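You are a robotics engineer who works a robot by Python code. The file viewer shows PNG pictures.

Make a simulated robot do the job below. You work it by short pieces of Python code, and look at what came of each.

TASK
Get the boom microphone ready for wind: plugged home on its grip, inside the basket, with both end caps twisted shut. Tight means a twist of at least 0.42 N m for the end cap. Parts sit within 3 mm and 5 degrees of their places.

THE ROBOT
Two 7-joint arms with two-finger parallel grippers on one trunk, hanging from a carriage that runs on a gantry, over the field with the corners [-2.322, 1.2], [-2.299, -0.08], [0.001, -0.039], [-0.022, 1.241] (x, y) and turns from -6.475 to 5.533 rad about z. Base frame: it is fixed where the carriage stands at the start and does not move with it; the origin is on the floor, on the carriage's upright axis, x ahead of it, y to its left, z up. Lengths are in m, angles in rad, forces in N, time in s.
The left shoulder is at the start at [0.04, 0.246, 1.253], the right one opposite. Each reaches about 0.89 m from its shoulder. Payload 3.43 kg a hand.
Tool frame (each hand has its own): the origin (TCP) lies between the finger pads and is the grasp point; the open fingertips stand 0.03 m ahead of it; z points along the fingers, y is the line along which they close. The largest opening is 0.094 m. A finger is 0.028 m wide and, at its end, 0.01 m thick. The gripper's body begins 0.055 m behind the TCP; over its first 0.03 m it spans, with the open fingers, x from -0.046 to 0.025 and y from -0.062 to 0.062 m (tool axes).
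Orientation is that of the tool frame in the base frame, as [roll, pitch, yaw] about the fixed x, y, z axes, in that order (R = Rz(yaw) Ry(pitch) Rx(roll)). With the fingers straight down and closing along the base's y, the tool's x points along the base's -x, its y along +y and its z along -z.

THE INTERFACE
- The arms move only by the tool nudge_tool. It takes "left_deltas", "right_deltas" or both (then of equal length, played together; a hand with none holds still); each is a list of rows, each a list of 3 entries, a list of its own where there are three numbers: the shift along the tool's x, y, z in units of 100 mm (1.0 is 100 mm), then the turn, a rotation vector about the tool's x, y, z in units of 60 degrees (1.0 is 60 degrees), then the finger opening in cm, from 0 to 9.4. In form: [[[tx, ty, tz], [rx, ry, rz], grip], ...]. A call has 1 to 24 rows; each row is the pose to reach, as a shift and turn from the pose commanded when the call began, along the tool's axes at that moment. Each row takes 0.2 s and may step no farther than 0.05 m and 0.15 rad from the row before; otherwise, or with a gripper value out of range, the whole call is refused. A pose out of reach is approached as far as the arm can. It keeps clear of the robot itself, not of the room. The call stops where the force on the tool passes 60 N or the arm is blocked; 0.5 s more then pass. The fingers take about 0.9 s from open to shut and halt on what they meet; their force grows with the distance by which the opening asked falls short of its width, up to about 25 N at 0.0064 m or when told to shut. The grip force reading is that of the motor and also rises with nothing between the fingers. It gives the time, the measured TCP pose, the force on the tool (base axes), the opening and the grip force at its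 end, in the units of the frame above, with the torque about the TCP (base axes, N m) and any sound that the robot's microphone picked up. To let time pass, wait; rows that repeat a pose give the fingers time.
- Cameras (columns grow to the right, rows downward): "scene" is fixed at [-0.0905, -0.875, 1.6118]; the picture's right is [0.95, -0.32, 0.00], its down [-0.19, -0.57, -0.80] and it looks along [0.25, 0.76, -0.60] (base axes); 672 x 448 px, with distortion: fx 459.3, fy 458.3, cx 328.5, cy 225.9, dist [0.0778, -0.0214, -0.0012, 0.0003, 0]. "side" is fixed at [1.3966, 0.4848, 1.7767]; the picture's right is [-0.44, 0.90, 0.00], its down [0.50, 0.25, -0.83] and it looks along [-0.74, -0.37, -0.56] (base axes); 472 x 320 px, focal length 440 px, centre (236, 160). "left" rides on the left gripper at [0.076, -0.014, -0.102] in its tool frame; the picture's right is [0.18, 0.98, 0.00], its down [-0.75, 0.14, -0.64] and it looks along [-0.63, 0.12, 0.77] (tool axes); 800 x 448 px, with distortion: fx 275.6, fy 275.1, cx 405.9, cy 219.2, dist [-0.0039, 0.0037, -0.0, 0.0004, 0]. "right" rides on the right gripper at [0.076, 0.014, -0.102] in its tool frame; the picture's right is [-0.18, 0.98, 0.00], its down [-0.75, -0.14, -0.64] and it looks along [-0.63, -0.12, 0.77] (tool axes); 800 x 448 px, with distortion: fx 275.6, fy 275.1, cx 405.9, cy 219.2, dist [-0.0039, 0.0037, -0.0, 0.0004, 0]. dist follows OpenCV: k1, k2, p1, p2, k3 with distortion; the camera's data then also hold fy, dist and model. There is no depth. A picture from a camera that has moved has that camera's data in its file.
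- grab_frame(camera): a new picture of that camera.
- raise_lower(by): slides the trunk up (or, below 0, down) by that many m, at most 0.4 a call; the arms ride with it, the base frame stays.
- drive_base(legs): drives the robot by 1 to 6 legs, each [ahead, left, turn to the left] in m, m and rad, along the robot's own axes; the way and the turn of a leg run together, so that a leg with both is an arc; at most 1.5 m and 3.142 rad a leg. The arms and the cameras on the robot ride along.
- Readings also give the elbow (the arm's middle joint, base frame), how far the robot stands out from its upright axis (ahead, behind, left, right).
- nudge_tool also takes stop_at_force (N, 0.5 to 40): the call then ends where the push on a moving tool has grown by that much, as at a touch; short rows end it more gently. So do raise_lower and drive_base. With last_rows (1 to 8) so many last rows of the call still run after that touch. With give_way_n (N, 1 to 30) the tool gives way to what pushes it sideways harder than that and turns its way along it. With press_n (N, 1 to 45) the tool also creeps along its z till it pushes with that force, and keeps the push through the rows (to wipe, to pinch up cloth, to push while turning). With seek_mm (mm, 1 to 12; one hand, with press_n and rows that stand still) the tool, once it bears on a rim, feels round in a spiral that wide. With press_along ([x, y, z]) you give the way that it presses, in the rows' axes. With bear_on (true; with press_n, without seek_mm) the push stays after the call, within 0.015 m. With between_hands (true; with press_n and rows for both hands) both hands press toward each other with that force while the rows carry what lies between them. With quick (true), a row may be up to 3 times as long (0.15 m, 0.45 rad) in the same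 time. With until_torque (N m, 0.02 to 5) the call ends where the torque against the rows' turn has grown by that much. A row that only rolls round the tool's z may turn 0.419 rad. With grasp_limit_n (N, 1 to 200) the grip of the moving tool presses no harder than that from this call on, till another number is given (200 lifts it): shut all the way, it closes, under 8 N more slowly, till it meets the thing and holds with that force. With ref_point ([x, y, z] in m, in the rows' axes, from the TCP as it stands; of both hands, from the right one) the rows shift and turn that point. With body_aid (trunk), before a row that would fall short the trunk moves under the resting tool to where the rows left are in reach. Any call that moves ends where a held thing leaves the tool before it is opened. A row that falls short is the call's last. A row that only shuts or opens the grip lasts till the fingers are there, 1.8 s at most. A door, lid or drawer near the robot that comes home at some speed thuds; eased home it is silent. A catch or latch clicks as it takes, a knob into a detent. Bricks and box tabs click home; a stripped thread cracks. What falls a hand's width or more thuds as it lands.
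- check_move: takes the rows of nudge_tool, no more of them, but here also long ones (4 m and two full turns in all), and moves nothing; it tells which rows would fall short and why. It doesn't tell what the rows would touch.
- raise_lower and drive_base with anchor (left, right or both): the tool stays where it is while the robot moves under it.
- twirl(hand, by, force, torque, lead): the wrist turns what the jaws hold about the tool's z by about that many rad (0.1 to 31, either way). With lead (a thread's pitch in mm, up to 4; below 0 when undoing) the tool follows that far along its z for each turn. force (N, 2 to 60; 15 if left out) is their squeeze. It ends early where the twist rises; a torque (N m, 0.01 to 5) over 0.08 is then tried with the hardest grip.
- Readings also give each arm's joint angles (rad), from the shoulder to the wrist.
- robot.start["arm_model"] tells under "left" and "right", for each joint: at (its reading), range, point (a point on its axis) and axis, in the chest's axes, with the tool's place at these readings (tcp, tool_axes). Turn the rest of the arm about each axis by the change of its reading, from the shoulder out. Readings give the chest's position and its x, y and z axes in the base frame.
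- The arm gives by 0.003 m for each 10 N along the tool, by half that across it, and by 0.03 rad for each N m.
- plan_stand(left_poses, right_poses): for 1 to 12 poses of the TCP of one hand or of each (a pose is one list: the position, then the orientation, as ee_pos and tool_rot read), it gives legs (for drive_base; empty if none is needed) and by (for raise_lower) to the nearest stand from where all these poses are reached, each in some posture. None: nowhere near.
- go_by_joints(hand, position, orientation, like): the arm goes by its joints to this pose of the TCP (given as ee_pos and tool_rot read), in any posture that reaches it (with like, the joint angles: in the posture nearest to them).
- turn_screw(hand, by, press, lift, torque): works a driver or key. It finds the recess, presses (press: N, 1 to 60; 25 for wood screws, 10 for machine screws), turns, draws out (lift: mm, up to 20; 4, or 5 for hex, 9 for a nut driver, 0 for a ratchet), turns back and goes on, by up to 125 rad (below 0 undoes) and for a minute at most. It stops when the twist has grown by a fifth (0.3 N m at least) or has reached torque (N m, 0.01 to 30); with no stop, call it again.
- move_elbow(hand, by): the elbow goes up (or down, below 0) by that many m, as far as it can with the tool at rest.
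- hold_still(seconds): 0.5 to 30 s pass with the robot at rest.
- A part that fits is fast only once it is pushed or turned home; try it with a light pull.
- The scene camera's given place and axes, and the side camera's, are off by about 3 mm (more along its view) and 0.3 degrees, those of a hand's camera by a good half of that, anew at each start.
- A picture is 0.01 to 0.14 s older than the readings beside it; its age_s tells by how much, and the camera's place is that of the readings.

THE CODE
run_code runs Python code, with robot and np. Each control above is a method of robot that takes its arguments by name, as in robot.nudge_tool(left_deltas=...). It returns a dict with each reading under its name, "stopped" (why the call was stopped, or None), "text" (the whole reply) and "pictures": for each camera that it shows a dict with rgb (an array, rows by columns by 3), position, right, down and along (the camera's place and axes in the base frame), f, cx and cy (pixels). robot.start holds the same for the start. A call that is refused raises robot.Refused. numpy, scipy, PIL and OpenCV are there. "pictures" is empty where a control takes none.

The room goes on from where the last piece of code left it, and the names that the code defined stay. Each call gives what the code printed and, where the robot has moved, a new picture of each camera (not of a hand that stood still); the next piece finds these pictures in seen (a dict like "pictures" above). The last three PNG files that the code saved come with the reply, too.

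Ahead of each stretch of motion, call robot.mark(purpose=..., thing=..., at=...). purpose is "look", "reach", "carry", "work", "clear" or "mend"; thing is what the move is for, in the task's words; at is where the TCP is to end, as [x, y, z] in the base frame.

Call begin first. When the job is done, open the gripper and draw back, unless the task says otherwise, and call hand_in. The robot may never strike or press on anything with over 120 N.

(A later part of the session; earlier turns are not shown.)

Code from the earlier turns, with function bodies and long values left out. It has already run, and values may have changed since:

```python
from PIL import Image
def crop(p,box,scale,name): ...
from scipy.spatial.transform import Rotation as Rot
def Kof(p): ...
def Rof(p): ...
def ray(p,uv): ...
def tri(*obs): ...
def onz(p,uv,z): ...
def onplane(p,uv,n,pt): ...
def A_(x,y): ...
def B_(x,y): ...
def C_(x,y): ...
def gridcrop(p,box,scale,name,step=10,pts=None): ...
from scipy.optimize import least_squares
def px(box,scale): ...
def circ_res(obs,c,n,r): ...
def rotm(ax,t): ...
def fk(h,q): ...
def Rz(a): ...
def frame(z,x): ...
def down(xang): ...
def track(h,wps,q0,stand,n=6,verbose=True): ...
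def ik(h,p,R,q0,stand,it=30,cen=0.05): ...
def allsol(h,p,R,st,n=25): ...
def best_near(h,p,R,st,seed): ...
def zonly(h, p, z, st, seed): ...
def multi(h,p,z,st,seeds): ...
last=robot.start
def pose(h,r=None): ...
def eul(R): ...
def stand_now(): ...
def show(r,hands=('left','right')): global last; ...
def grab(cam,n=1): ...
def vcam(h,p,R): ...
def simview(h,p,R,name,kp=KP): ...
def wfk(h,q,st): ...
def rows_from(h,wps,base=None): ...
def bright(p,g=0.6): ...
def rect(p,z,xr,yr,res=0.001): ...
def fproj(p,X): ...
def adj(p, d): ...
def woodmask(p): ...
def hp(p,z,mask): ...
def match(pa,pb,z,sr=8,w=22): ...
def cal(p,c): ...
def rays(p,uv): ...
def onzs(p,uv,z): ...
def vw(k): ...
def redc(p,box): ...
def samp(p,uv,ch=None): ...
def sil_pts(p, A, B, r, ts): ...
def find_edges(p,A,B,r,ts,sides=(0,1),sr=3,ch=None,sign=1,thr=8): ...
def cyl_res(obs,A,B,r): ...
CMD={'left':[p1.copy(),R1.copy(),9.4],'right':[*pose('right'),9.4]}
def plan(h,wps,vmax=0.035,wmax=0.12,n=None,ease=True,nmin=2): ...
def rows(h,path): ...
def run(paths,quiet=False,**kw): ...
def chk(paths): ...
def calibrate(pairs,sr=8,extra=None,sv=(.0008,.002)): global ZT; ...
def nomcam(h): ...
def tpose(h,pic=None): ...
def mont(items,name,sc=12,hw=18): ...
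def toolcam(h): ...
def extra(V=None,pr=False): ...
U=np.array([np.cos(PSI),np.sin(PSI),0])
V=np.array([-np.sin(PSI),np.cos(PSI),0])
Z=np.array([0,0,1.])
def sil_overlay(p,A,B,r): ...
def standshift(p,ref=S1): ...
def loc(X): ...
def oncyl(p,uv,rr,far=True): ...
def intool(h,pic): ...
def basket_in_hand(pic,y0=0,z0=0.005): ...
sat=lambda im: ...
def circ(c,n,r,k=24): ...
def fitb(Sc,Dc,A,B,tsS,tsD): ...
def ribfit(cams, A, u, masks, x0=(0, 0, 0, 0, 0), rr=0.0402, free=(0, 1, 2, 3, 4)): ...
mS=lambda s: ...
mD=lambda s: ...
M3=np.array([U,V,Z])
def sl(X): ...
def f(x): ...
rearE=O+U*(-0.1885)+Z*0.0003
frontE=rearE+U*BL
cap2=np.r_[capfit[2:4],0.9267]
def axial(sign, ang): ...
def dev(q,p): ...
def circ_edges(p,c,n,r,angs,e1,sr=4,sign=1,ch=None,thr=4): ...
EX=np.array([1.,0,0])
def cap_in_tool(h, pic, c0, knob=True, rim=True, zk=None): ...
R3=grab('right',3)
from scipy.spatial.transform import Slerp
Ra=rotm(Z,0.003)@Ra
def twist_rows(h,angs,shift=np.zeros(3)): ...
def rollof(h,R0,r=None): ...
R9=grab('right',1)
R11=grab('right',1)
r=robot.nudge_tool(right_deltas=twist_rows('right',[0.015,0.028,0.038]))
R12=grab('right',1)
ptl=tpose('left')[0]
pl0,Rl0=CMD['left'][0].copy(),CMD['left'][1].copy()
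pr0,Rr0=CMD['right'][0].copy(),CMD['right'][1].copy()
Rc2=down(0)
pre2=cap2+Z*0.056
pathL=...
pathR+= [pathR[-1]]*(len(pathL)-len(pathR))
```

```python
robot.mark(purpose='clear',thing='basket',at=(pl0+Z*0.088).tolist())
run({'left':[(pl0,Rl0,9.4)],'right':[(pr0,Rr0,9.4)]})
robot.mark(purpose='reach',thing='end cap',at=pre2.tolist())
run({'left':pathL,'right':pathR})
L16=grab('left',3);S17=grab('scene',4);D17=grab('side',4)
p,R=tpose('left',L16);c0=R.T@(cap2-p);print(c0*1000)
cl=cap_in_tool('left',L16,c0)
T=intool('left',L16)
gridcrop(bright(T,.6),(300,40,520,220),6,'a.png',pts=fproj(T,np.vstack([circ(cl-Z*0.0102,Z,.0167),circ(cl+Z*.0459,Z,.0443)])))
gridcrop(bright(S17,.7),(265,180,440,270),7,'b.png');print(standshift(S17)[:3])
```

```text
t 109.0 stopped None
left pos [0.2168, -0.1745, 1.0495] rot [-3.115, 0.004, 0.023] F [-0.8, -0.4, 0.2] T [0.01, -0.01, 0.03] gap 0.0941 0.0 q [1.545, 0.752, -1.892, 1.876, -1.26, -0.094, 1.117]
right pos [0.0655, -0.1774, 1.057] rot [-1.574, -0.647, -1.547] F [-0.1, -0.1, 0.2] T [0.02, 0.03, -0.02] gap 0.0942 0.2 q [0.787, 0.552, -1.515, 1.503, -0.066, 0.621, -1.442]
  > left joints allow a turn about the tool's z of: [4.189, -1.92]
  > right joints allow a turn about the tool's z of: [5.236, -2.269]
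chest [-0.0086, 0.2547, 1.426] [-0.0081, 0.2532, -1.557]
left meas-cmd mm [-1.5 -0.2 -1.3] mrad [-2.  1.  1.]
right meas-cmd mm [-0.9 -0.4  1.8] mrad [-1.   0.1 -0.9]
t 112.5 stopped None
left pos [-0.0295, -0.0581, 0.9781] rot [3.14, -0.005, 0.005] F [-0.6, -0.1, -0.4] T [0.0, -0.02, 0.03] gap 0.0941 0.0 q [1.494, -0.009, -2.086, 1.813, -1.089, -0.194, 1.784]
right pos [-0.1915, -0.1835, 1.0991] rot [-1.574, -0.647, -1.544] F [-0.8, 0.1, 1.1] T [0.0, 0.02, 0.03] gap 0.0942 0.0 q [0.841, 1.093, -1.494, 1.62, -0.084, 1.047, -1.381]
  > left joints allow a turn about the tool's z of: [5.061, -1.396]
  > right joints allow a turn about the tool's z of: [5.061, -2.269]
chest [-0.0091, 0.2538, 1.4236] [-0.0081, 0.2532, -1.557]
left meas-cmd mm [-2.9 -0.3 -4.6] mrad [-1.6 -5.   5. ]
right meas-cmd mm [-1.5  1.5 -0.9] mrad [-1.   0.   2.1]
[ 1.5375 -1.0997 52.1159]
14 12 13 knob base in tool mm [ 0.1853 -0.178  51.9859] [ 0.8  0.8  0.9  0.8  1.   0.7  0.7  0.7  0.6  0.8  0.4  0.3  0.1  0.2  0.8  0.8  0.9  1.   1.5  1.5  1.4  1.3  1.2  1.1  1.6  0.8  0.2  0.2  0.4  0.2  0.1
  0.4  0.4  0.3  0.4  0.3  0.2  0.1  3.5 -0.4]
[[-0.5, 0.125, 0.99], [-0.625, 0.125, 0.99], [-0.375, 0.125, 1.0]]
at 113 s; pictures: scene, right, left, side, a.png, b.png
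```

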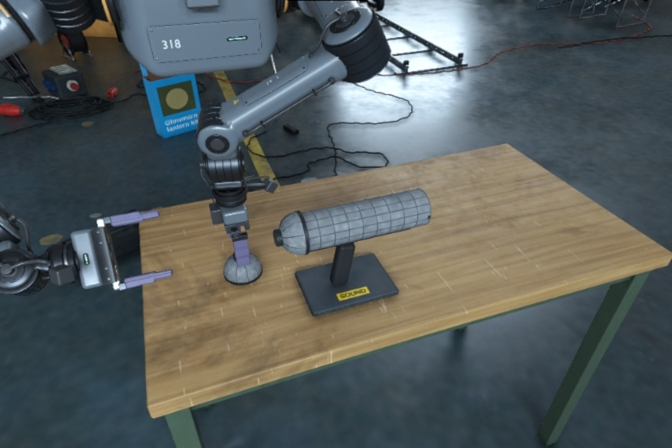

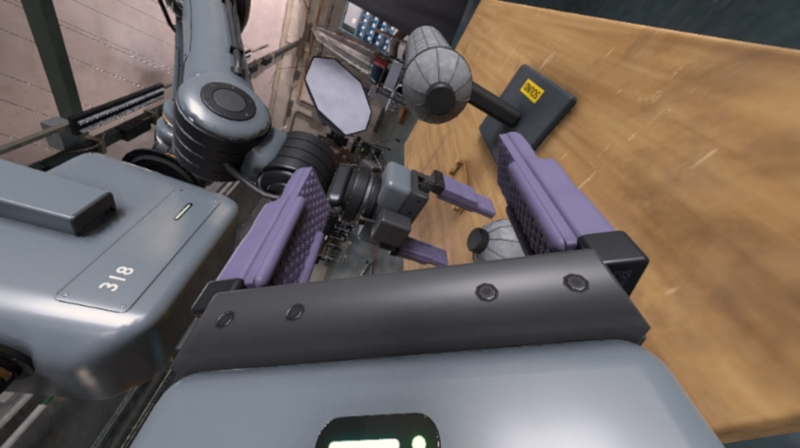

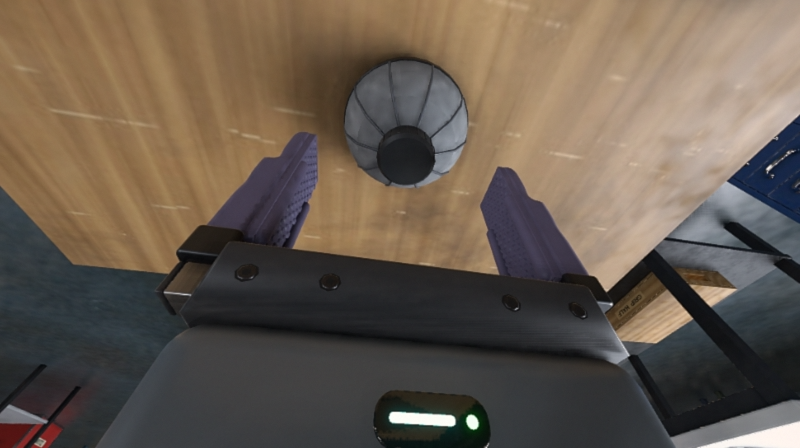

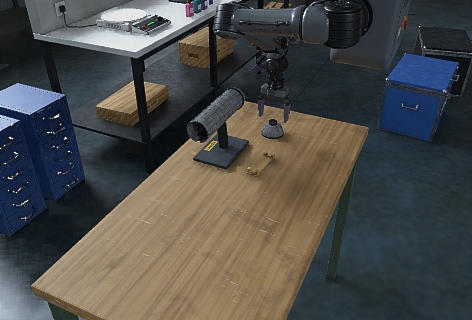

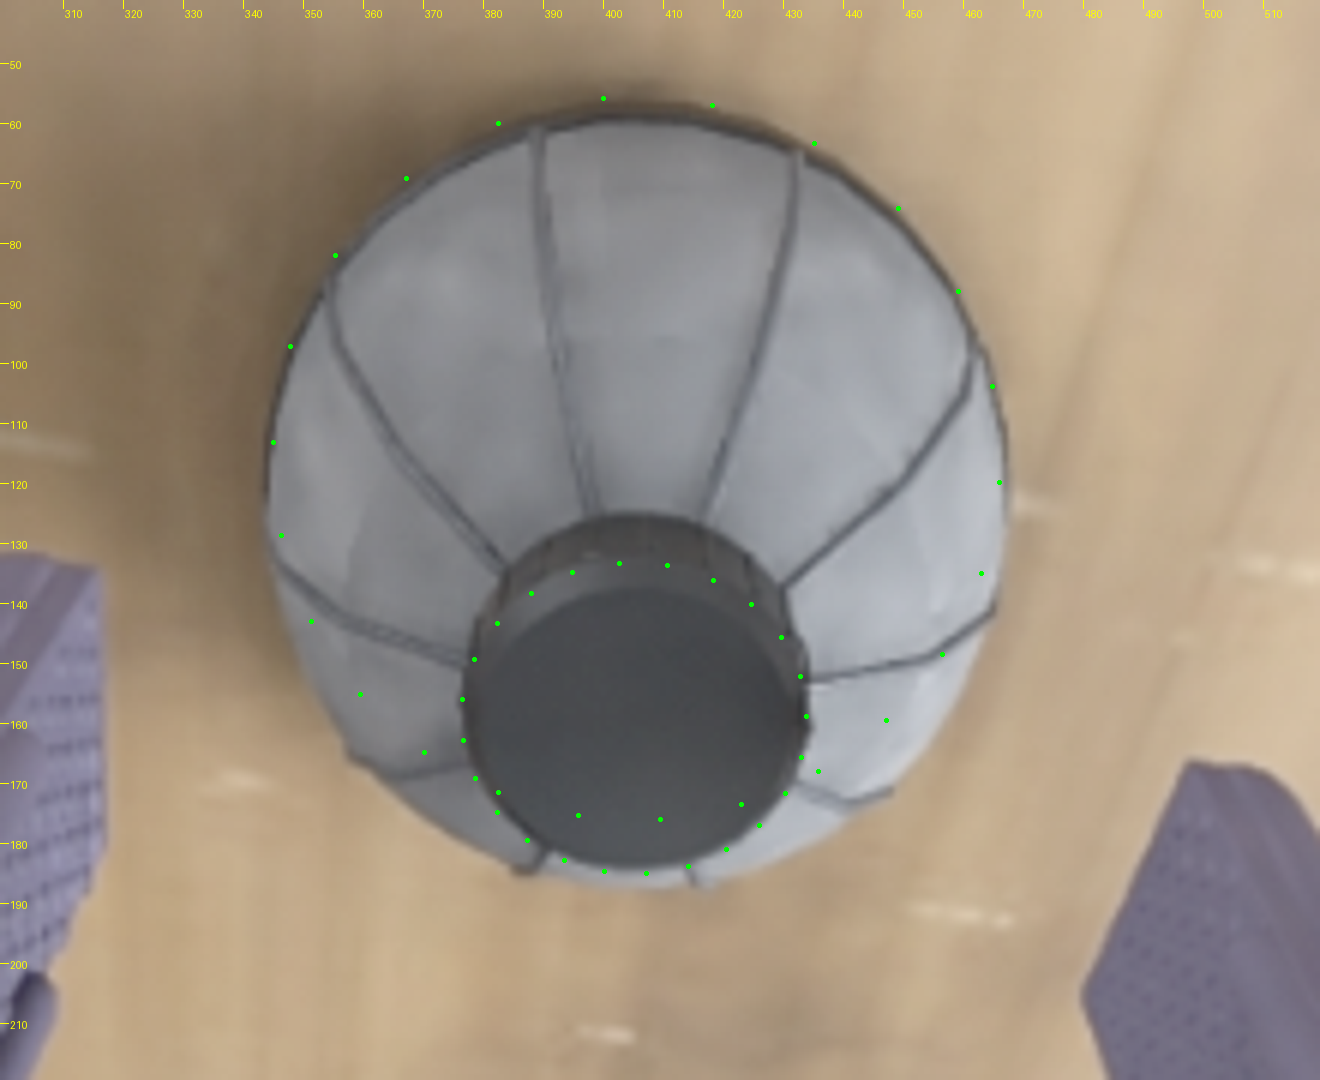

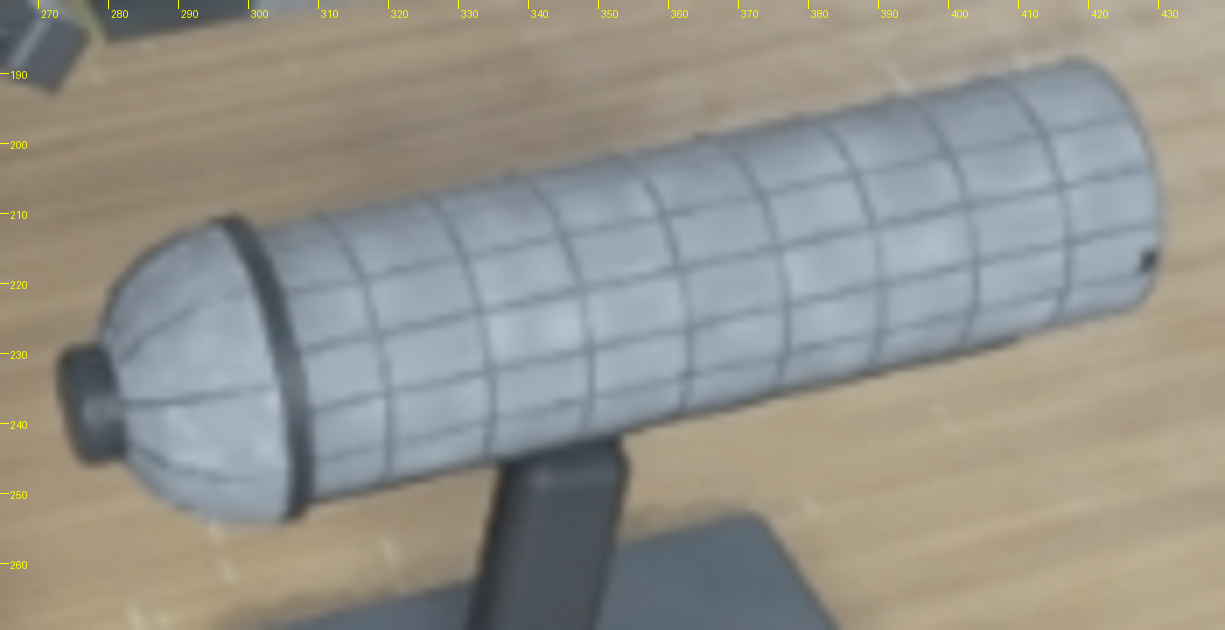

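```python
def sync(h,pic=None):
    pt,Rt=tpose(h,pic);pm,Rm=pose(h);CMD[h][0]=(pt+pm)/2;CMD[h][1]=Rot.from_matrix([Rt,Rm]).mean().as_matrix();print('sync',pt,pm,np.array(eul(CMD[h][1])))
sync('left',L16)
pc,Rc=CMD['left'][0].copy(),CMD['left'][1].copy()
cc=pc+Rc@np.array([0.0005,0.0001,0.085]);g2=np.r_[cc[:2],0.9108];print(g2)
robot.mark(purpose='reach',thing='end cap',at=g2.tolist())
run({'left':plan('left',[(g2+Z*0.016,Rc2,9.4)],n=3,ease=False)})
run({'left':[(g2+Z*d,Rc2,9.4) for d in (0.012,0.008,0.005,0.003,0.0015,0)]},stop_at_force=3)
L17=grab('left',2);S18=grab('scene',3);R13=grab('right',2);print(tpose('left',L17)[0])
gridcrop(bright(L17,.6),(260,60,560,290),4,'a.png',20);gridcrop(bright(S18,.7),(210,235,280,300),14,'b.png');gridcrop(bright(R13,.7),(430,190,560,290),9,'c.png')
```

```text
sync [-0.0284 -0.0589  0.9788] [-0.0295 -0.0581  0.9781] [ 3.1404 -0.0052  0.0046]
[-0.028  -0.0587  0.9108]
t 113.5 stopped None
left pos [-0.0264, -0.0591, 0.9287] rot [-3.141, 0.003, -0.005] F [-0.5, -0.5, 0.1] T [0.0, -0.04, 0.03] gap 0.0941 0.0 q [1.395, -0.017, -2.154, 1.7, -1.011, -0.244, 1.681]
  > left joints allow a turn about the tool's z of: [4.887, -1.571]
chest [-0.009, 0.2539, 1.4236] [-0.0081, 0.2532, -1.557]
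left meas-cmd mm [ 1.6 -0.4  1.9] mrad [ 0.6  3.  -5. ]
t 115.1 stopped None
left pos [-0.0273, -0.0604, 0.9145] rot [-3.141, 0.003, -0.005] F [0.1, 0.1, 0.5] T [0.0, 0.02, 0.0] gap 0.0941 0.1 q [1.365, -0.024, -2.169, 1.665, -0.991, -0.257, 1.656]
  > left joints allow a turn about the tool's z of: [4.887, -1.571]
chest [-0.009, 0.2539, 1.4236] [-0.0081, 0.2532, -1.557]
left meas-cmd mm [ 0.7 -1.7  3.7] mrad [ 0.6  3.  -5. ]
[-0.0244 -0.0584  0.914 ]
at 115 s; pictures: scene, left, side, a.png, b.png, c.png
```

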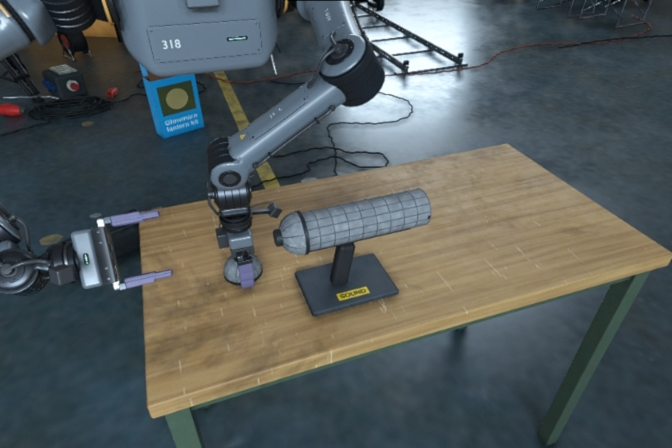

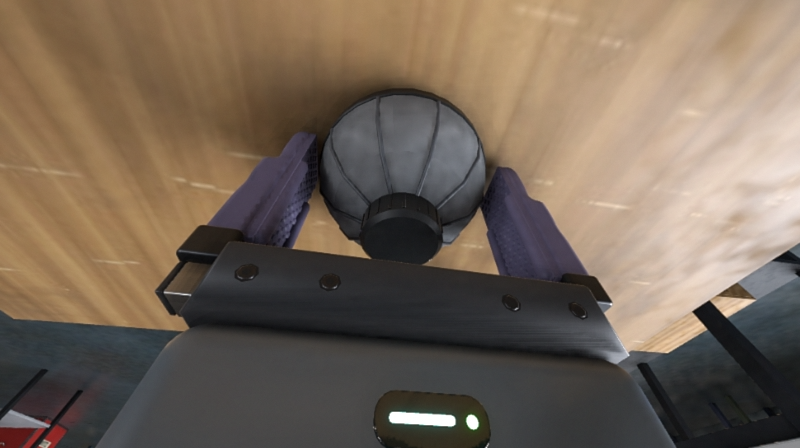

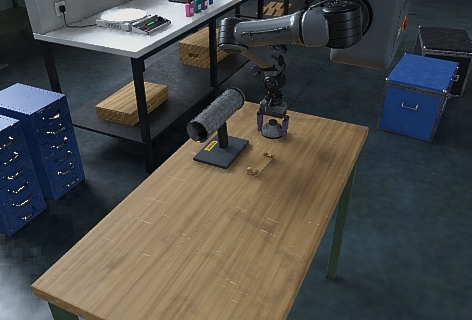

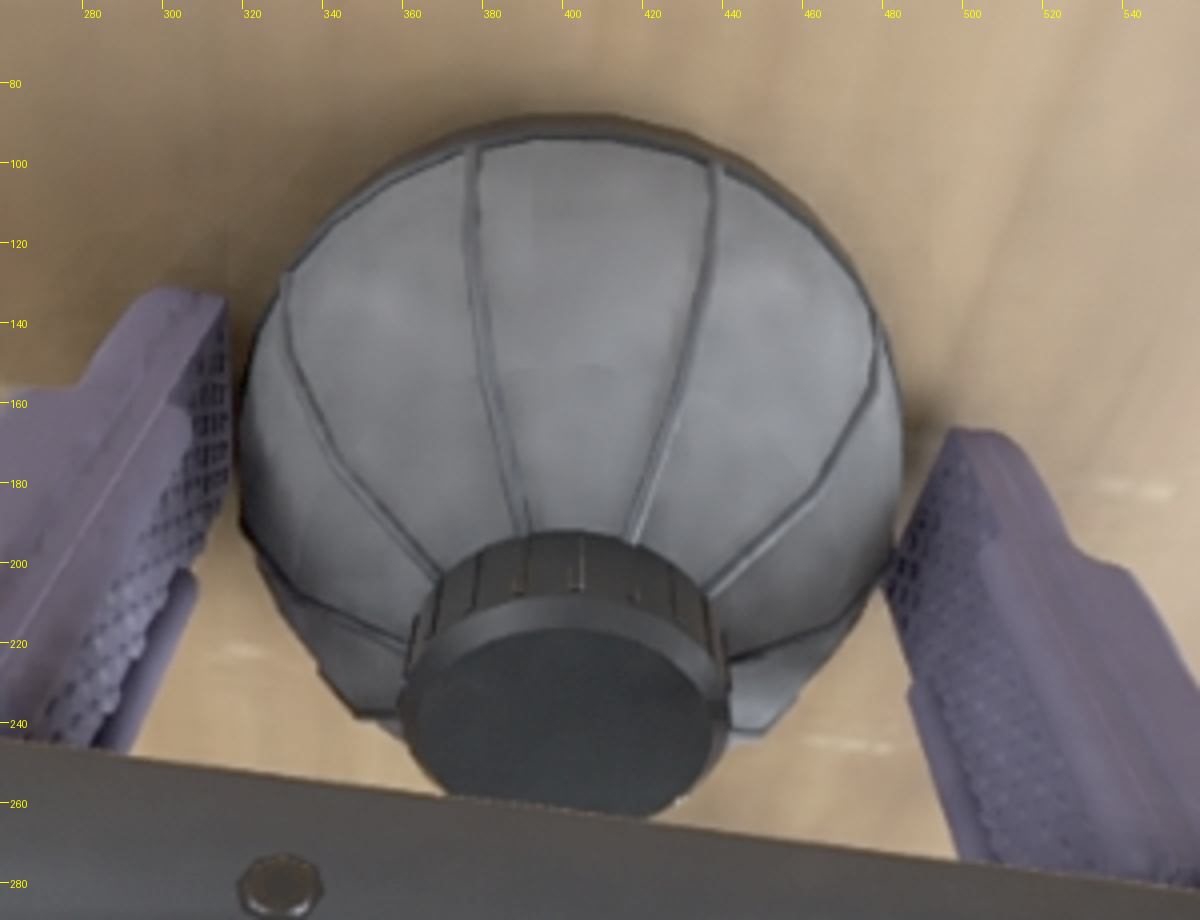

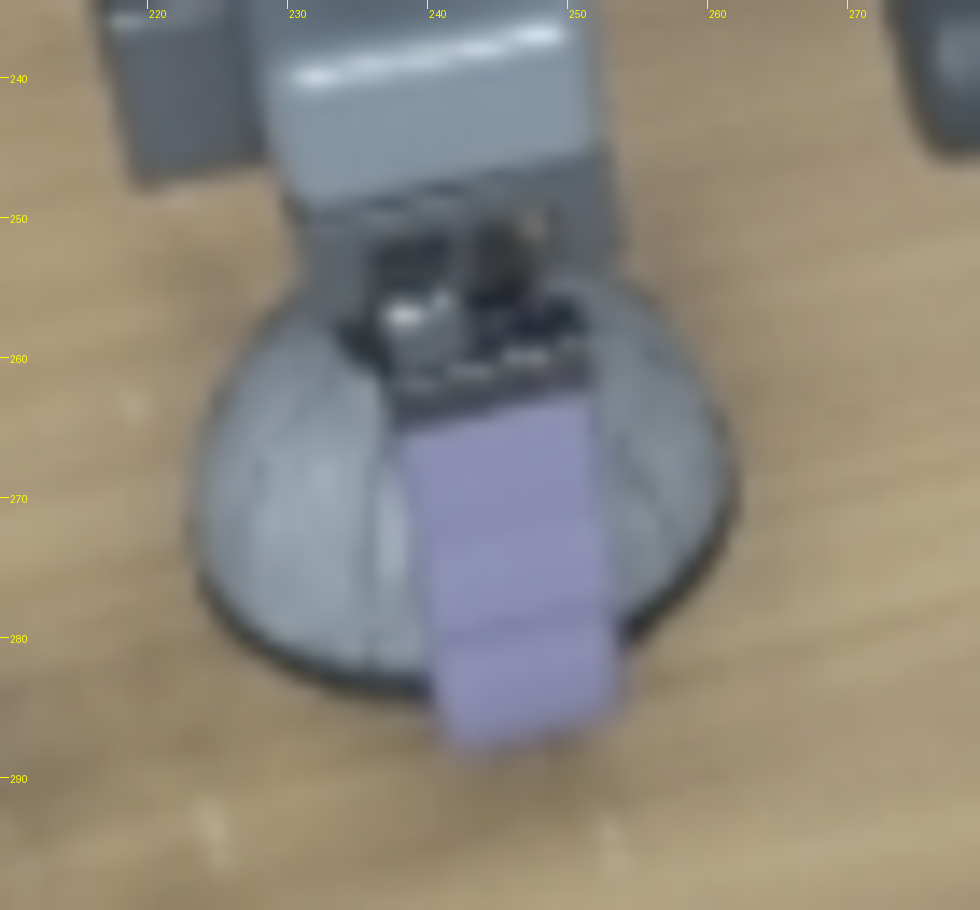

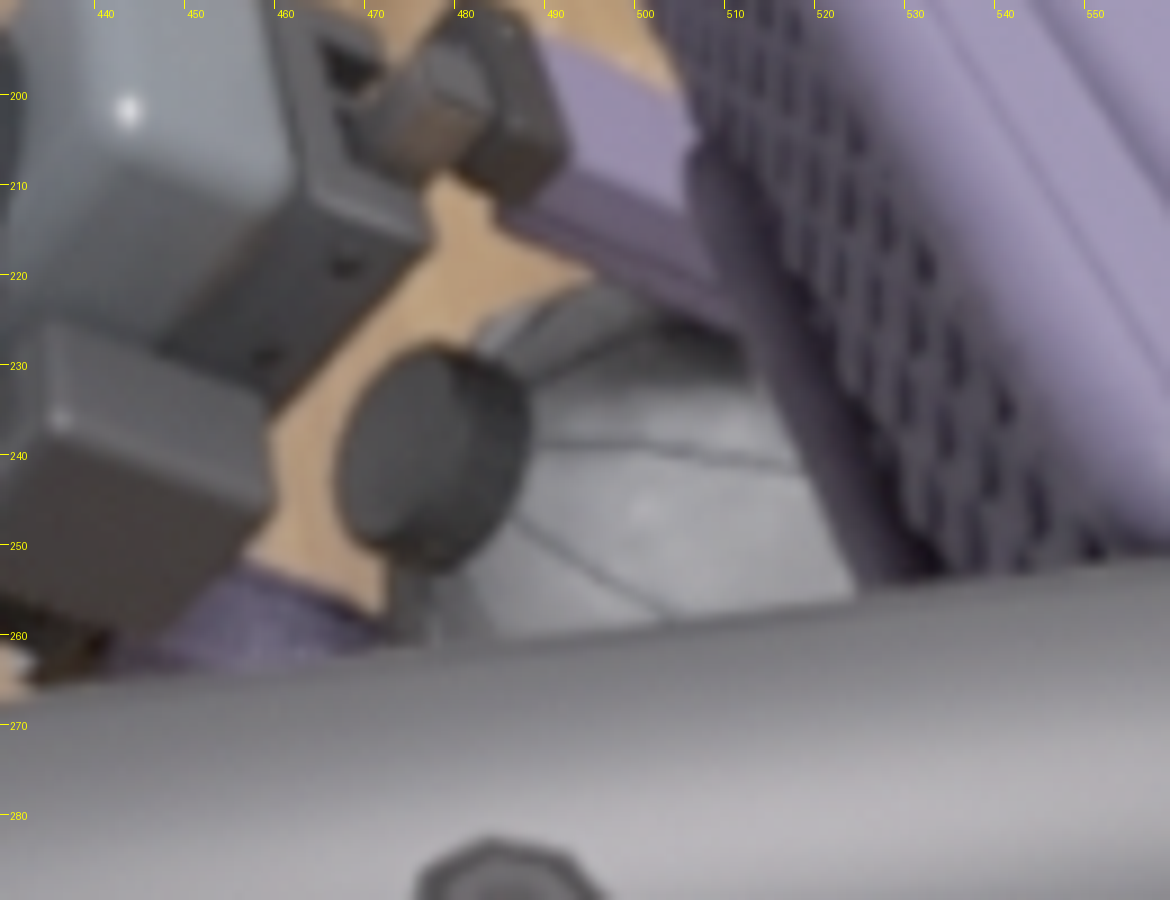

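```python
def cap_fit2(h,pic,c0,rimr=0.0440):
    # c0: rim centre guess (tool frame); free in x,y,z; uses the rim's near arc, the knob's base and its flat top
    T=intool(h,pic);c=np.array(c0,float)
    for it in range(3):
        rm=circ_edges(T,c,Z,rimr,np.arange(-56,57,8),EX,sr=4,sign=0 if False else 1,ch=sat,thr=3)
        kb=circ_edges(T,c-Z*0.0455,Z,.0165,np.arange(-55,56,10),EX,sr=5)
        f=lambda x:np.r_[circ_res(rm,x,Z,rimr),circ_res(kb,x-Z*0.0455,Z,.0165)]
        r=least_squares(f,c+1e-4,x_scale=.001,loss='soft_l1');c=r.x
    print(len(rm),len(kb),'rim centre in tool mm',c*1000,np.round(r.fun,1));return c
c17=cap_fit2('left',L17,[-0.001,-0.001,0.033])
print(cap_fit2('left',L16,[0,0,0.098]));print(cap_fit2('right',R3,[0,0,0.076]))
T=intool('left',L17)
gridcrop(bright(T,.6),(300,70,510,280),6,'a.png',pts=fproj(T,np.vstack([circ(c17,Z,.044,48),circ(c17-Z*.0455,Z,.0165),circ(c17-Z*.0555,Z,.0145)])))
```

```text
15 12 rim centre in tool mm [-3.7139 -0.7371 36.8477] [1.7 0.5 0.1 0.2 0.3 1.8 2.1 2.1 0.2 0.1 0.3 0.1 0.4 1.1 2.5 0.9 0.5 0.4 0.2 0.3 0.  0.2 0.4 0.  0.1 0.3 0.6]
15 12 rim centre in tool mm [ -1.5386   0.394  104.7607] [1.3 1.  0.7 0.1 0.  0.8 0.7 0.8 1.  0.8 0.6 0.  0.2 0.7 1.6 0.4 0.2 0.  0.  0.1 0.1 0.  0.  0.1 0.3 0.5 1.2]
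[-0.0015  0.0004  0.1048]
15 12 rim centre in tool mm [-0.6925 -1.1248 81.3176] [0.9 1.3 0.9 0.4 0.1 0.3 1.1 0.6 0.7 0.6 0.6 0.6 0.1 0.5 1.1 1.2 0.2 0.1 0.2 0.1 0.3 0.  0.  0.  0.5 0.9 4. ]
[-0.0007 -0.0011  0.0813]
at 115 s; pictures: a.png
```

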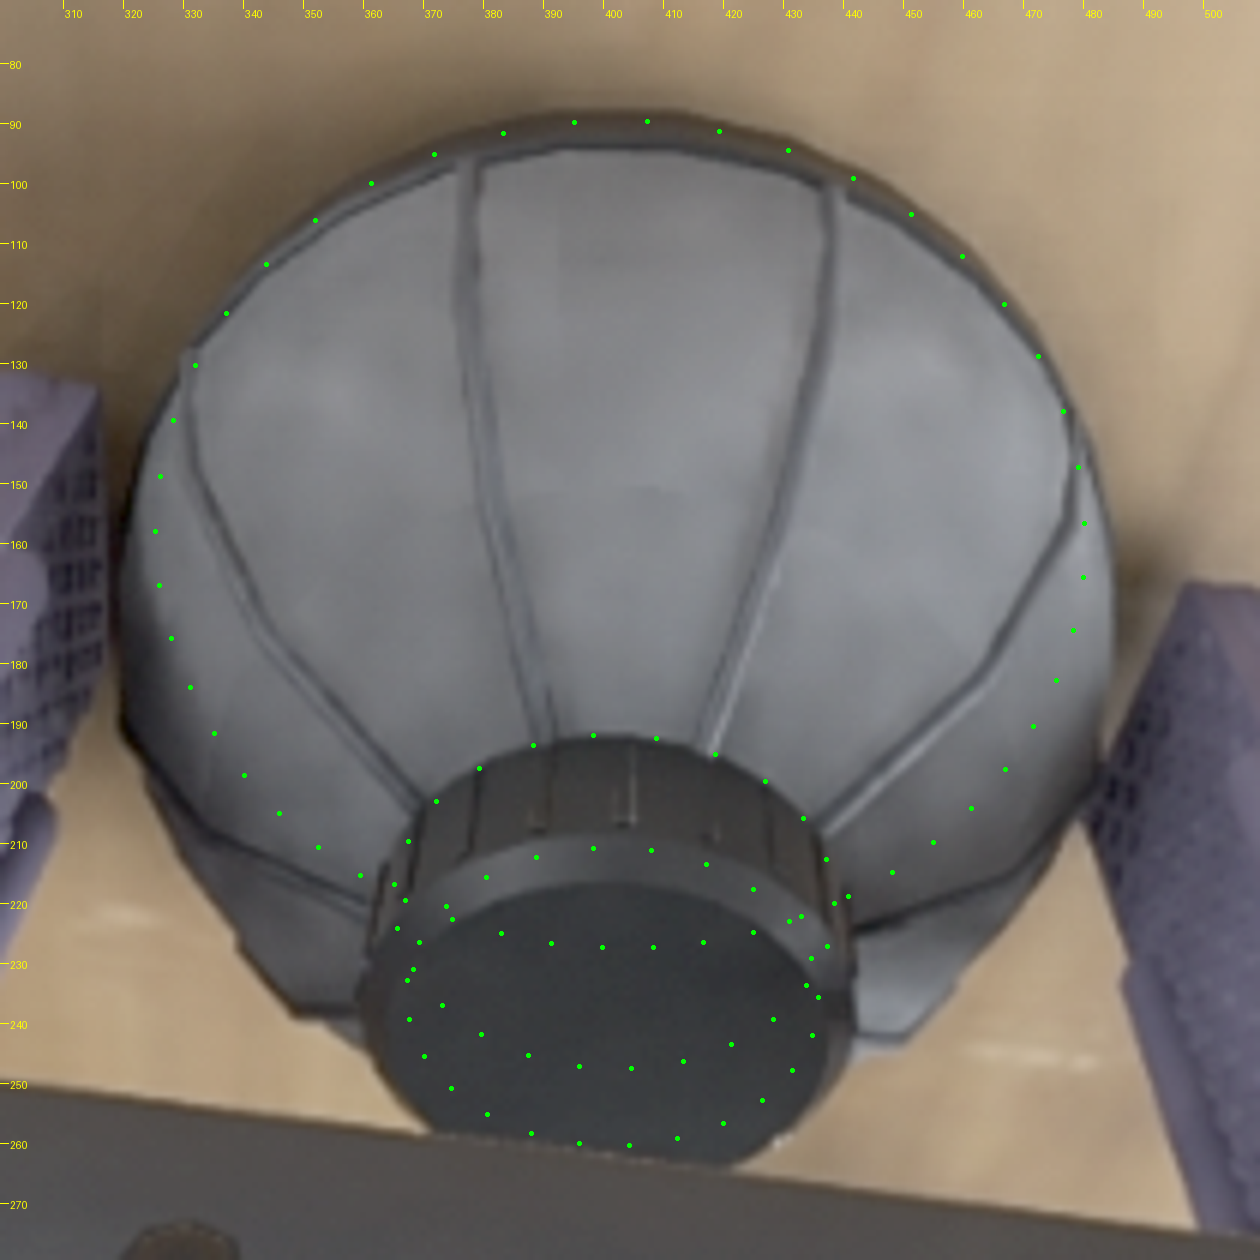

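```python
q_=px((300,70),6)
ob=[(T,q_(*q)) for q in [(600,108),(700,115),(790,137),(920,207),(500,117),(420,142),(290,228)]]
for zz in (0.032,0.0333,0.0345):
    r=least_squares(lambda x:circ_res(ob,np.r_[x,zz],Z,0.044),[-.001,-.001],x_scale=.001);print(zz,r.x*1000,np.round(r.fun,1))
r=least_squares(lambda x:circ_res(ob,np.r_[x,0.0333],Z,0.044),[-.001,-.001],x_scale=.001)
dxy=np.clip(r.x,-.002,.002)
g2=CMD['left'][0]+Rc2@np.r_[dxy,0]
run({'left':[(g2-Z*d,Rc2,9.4) for d in (0.001,0.002,0.003,0.0038,0.0046,0.0054)]},stop_at_force=2.5)
L18=grab('left',2);print(tpose('left',L18)[0])
```

```text
0.032 [-1.5465 -1.1947] [0.  0.1 0.  0.4 0.6 0.5 0.8]
0.0333 [-1.8547 -1.171 ] [0.  0.1 0.  0.3 0.5 0.4 0.7]
0.0345 [-2.1384 -1.1476] [0.1 0.2 0.  0.2 0.5 0.4 0.6]
t 116.5 stopped None
left pos [-0.0281, -0.059, 0.9104] rot [3.14, 0.003, -0.005] F [0.1, 0.6, 0.8] T [-0.01, 0.0, 0.01] gap 0.0941 0.3 q [1.354, -0.033, -2.173, 1.651, -0.988, -0.26, 1.653]
  > left joints allow a turn about the tool's z of: [4.887, -1.571]
chest [-0.009, 0.2539, 1.4236] [-0.0081, 0.2532, -1.557]
left meas-cmd mm [ 1.8 -1.5  5. ] mrad [-1.6  3.  -5. ]
[-0.0271 -0.0582  0.911 ]
at 117 s; pictures: scene, left, side
```

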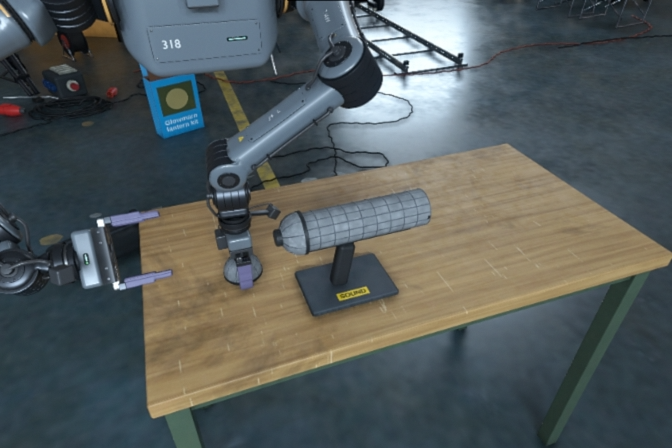

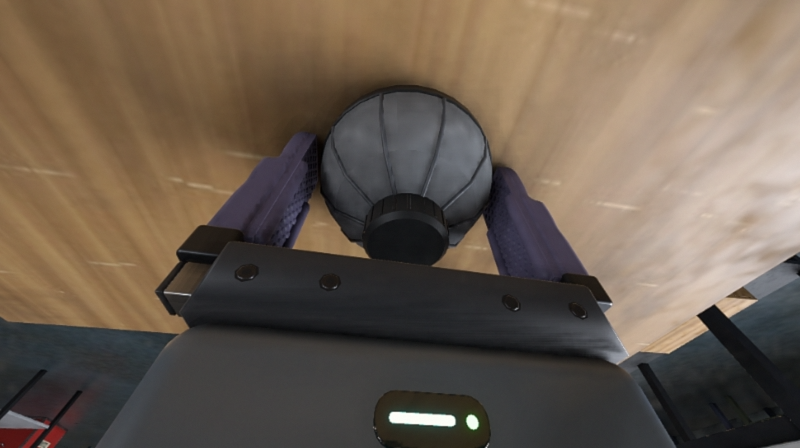

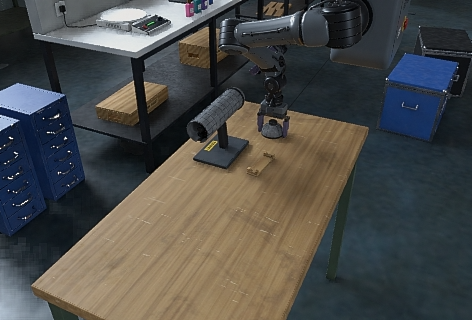

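```python
g2=CMD['left'][0].copy()
run({'left':[(g2,Rc2,0.0)]})
L19=grab('left',2)
robot.mark(purpose='carry',thing='end cap',at=(g2+Z*0.018).tolist())
if last['left_finger_gap']>0.084: run({'left':[(g2+Z*d,Rc2,0.0) for d in (0.002,0.005,0.009,0.014)]})
L20=grab('left',2)
Image.fromarray(np.hstack([bright(q,.6)['rgb'][70:280,300:510] for q in (L19,L20)])).resize((1470,735),Image.BICUBIC).save('c.png')
```

```text
t 117.8 stopped None
left pos [-0.0285, -0.0579, 0.9096] rot [3.14, 0.003, -0.005] F [-0.1, 0.4, 0.4] T [-0.01, 0.0, -0.01] gap 0.0878 25.0 q [1.354, -0.031, -2.173, 1.655, -0.99, -0.262, 1.655]
  > left joints allow a turn about the tool's z of: [4.887, -1.571]
chest [-0.009, 0.2539, 1.4236] [-0.0081, 0.2532, -1.557]
left meas-cmd mm [ 1.4 -0.4  4.2] mrad [-1.6  3.  -5. ]
t 119.1 stopped None
left pos [-0.0279, -0.0583, 0.9228] rot [3.14, 0.003, -0.005] F [0.3, -0.3, -0.2] T [0.0, 0.02, -0.02] gap 0.0878 25.2 q [1.377, -0.028, -2.166, 1.681, -0.998, -0.253, 1.672]
  > left joints allow a turn about the tool's z of: [4.887, -1.571]
chest [-0.0093, 0.2533, 1.4262] [-0.0081, 0.2532, -1.557]
left meas-cmd mm [ 2.  -0.8  3.4] mrad [-1.6  3.  -5. ]
at 119 s; pictures: scene, left, side, c.png
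```

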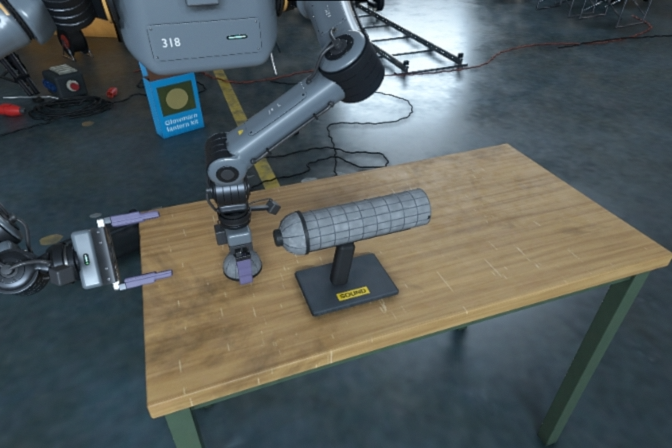

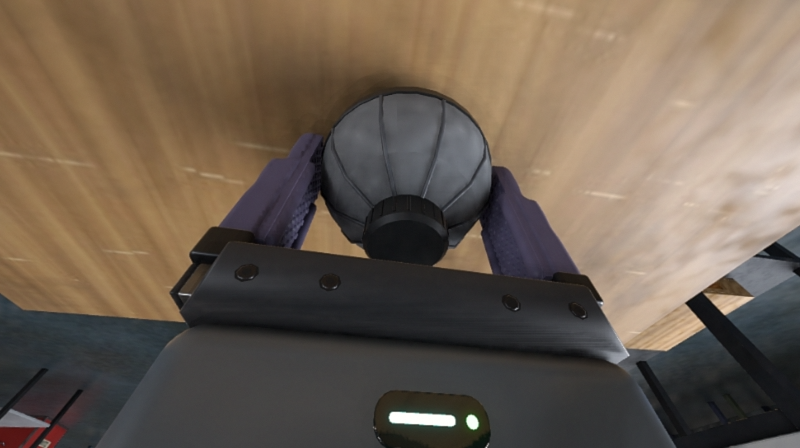

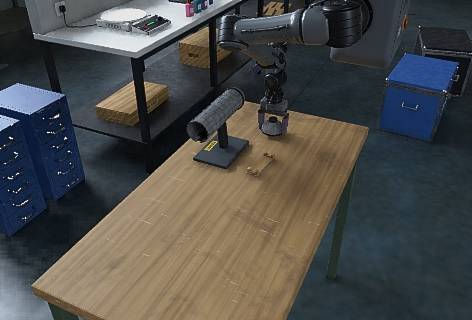

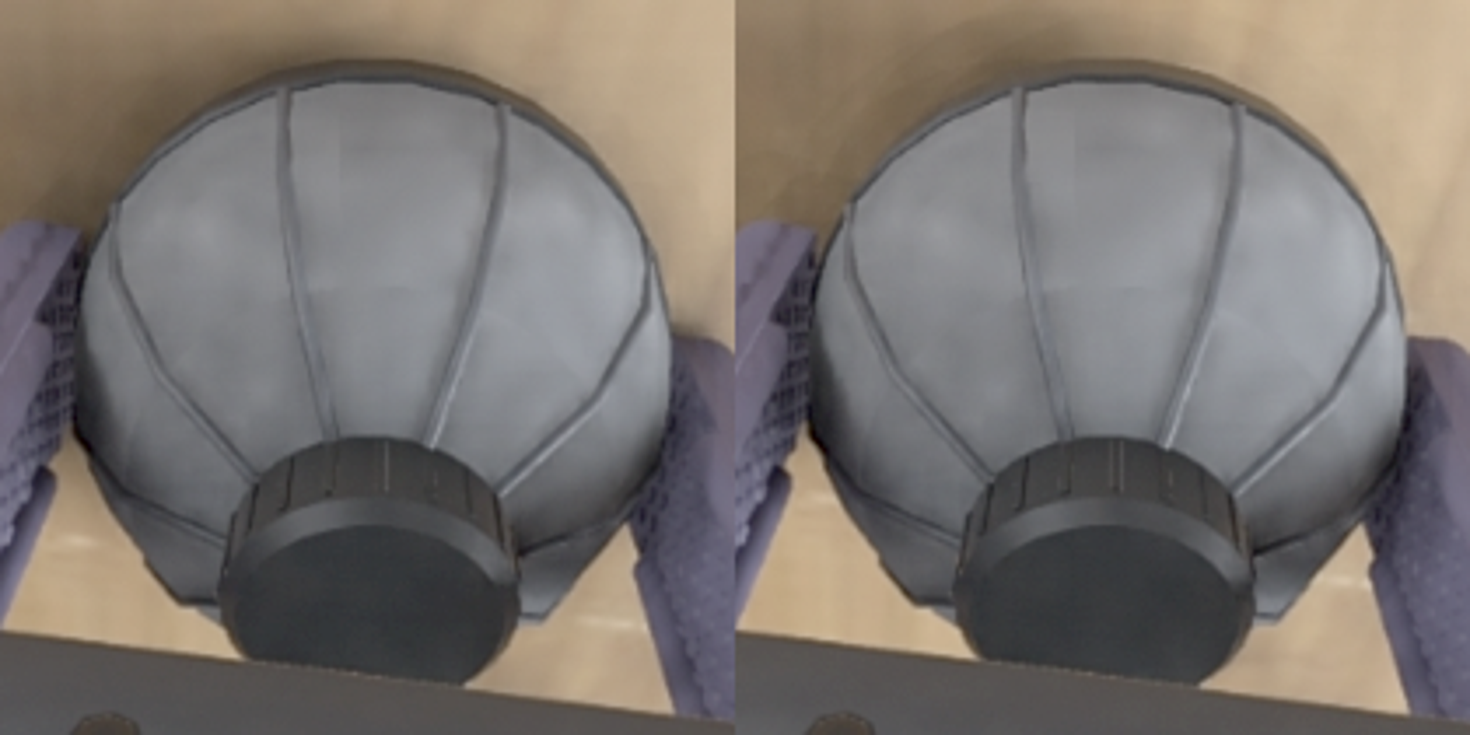

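```python
Sc,Dc=cal(S17,'scene'),cal(D17,'side')
al=lambda s:s>0.02
xb,_=ribfit([Sc,Dc],rearE,U,[al,al],(0,0,0,0,0));print('basket now',xb)
CMD['left'][0]=CMD['left'][0]+np.array([0.002,-0.0004,0.0038]);CMD['left'][1]=Rot.from_rotvec([-0.001,0.002,-0.003]).as_matrix()@Rc2
Rf=axial(-1,176);RIMF=0.029
pref=frontE+U*(RIMF+0.02)
sl_=Slerp([0,1],Rot.from_matrix([Rc2,Rf]));I=lambda t:sl_(t).as_matrix()
path=plan('left',[((-0.005,-0.04,0.975),Rc2,0),((0.16,-0.028,1.0),I(0.12),0),((0.34,-0.04,1.035),I(0.45),0),((0.432,-0.105,1.055),I(0.78),0),(pref+U*0.02+V*0.008,I(0.96),0),(pref,Rf,0)],vmax=0.036,wmax=0.11)
print(len(path));chk({'left':path})
track('left',[('a',w[0],w[1]) for w in path[::3]]+[('pre',pref,Rf),('tw',pref-U*0.026,Rf@rotm(Z,1.25))],last['left_joint angles'],stand_now(),n=2);
print(robot.check_move(left_deltas=rows('left',path[::2]+[path[-1],(pref-U*0.026,Rf,0),(pref-U*0.026,Rf@rotm(Z,1.3),0)]))['text'])
```

```text
basket now [ 0.8508 -1.0064  1.6487 -0.8691  0.2515]
21
every row is in reach
a          err 0.000 marg 0.38 [ 1.37  0.03 -2.09  1.76 -1.09 -0.29  1.7 ] elb [ 0.23 -0.11  1.34]
a          err 0.000 marg 0.40 [ 1.47  0.3  -2.09  2.09 -1.04 -0.36  1.69] elb [ 0.32 -0.11  1.38]
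a          err 0.000 marg 0.24 [ 1.42  0.86 -2.06  2.27 -0.93 -0.4   1.24] elb [ 0.48 -0.02  1.37]
a          err 0.000 marg 0.24 [ 1.31  1.43 -1.93  2.2  -0.78  0.03  0.64] elb [0.57 0.15 1.4 ]
a          err 0.000 marg 0.44 [ 1.23  1.56 -1.84  1.9  -0.76  0.58  0.35] elb [0.58 0.19 1.41]
a          err 0.000 marg 0.62 [ 1.18  1.4  -1.84  1.43 -0.85  1.14  0.13] elb [0.57 0.14 1.39]
a          err 0.000 marg 0.40 [ 1.1   1.13 -1.87  1.02 -0.69  1.61  0.21] elb [0.53 0.07 1.34]
pre        err 0.000 marg 0.32 [ 0.96  1.06 -1.69  0.96 -0.56  1.69  0.37] elb [0.52 0.06 1.31]
tw         err 0.000 marg 0.39 [ 0.81  1.12 -1.57  1.12  0.01  1.57 -0.36] elb [0.53 0.09 1.3 ]
every row is in reach
at 119 s; pictures: scene, side
```

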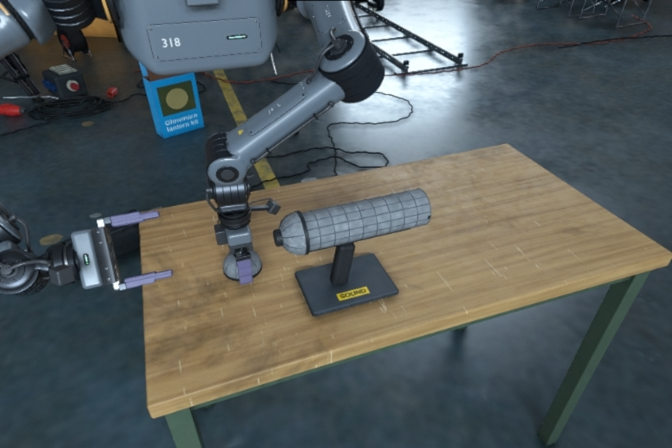

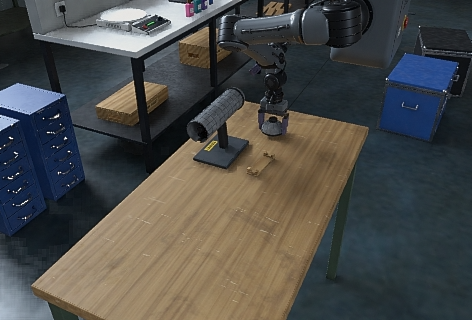

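```python
pref=frontE+U*(RIMF+0.02)+V*0.0005-Z*0.0008
path=plan('left',[((-0.005,-0.04,0.975),Rc2,0),((0.16,-0.028,1.0),I(0.12),0),((0.34,-0.04,1.035),I(0.45),0),((0.432,-0.105,1.055),I(0.78),0),(pref+U*0.02+V*0.008,I(0.96),0),(pref,Rf,0)],vmax=0.034,wmax=0.10)
print(len(path))
robot.mark(purpose='carry',thing='end cap',at=pref.tolist())
run({'left':path})
L21=grab('left',3);S19=grab('scene',4);D19=grab('side',3)
Sc=cal(S19,'scene');Lc=cal(L21,'left');p,R=tpose('left',L21)
rimc=p+R@np.array([0,0,RIMF]);pm,Rm=pose('left');print('rim',sl(rimc),sl(pm+Rm[:,2]*RIMF),'front',sl(frontE),'dir',M3@R[:,2]*1000,M3@Rm[:,2]*1000)
gridcrop(bright(Sc,.7),(395,165,475,240),14,'a.png',pts=fproj(Sc,np.vstack([circ(rimc,R[:,2],.044,36),circ(frontE,U,.040,36)])))
ring=np.vstack([circ(frontE-U*0.03*k,U,.0402,60) for k in (0,1,2,3)]);ring=ring[(ring-rearE)@R[:,0]>0.012]
gridcrop(bright(Lc,.6),(300,20,510,190),6,'b.png',pts=np.vstack([fproj(Lc,ring),fproj(Lc,[frontE-U*s-Z*.0395+V*k for s in np.arange(.0,.15,.01) for k in(-.0065,.0065)])]))
```

```text
22
t 123.9 stopped None
left pos [0.3991, -0.1729, 1.0557] rot [-1.534, 1.497, 1.628] F [0.1, 0.0, 0.9] T [-0.02, 0.02, -0.02] gap 0.0878 24.7 q [0.925, 1.07, -1.651, 0.984, -0.469, 1.667, 0.459]
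  > left joints allow a turn about the tool's z of: [4.189, -2.094]
chest [-0.0093, 0.2541, 1.4254] [-0.0081, 0.2532, -1.557]
left meas-cmd mm [-1.9 -1.4  0.2] mrad [3.9 2.8 4. ]
rim [98.6 -0.2 -0.6] [98.2 -1.  -0.2] front [80.2  0.   0.3] dir [-999.9945   -1.6098    2.8832] [-999.9883   -4.0074    2.7124]
at 124 s; pictures: scene, left, side, a.png, b.png
```

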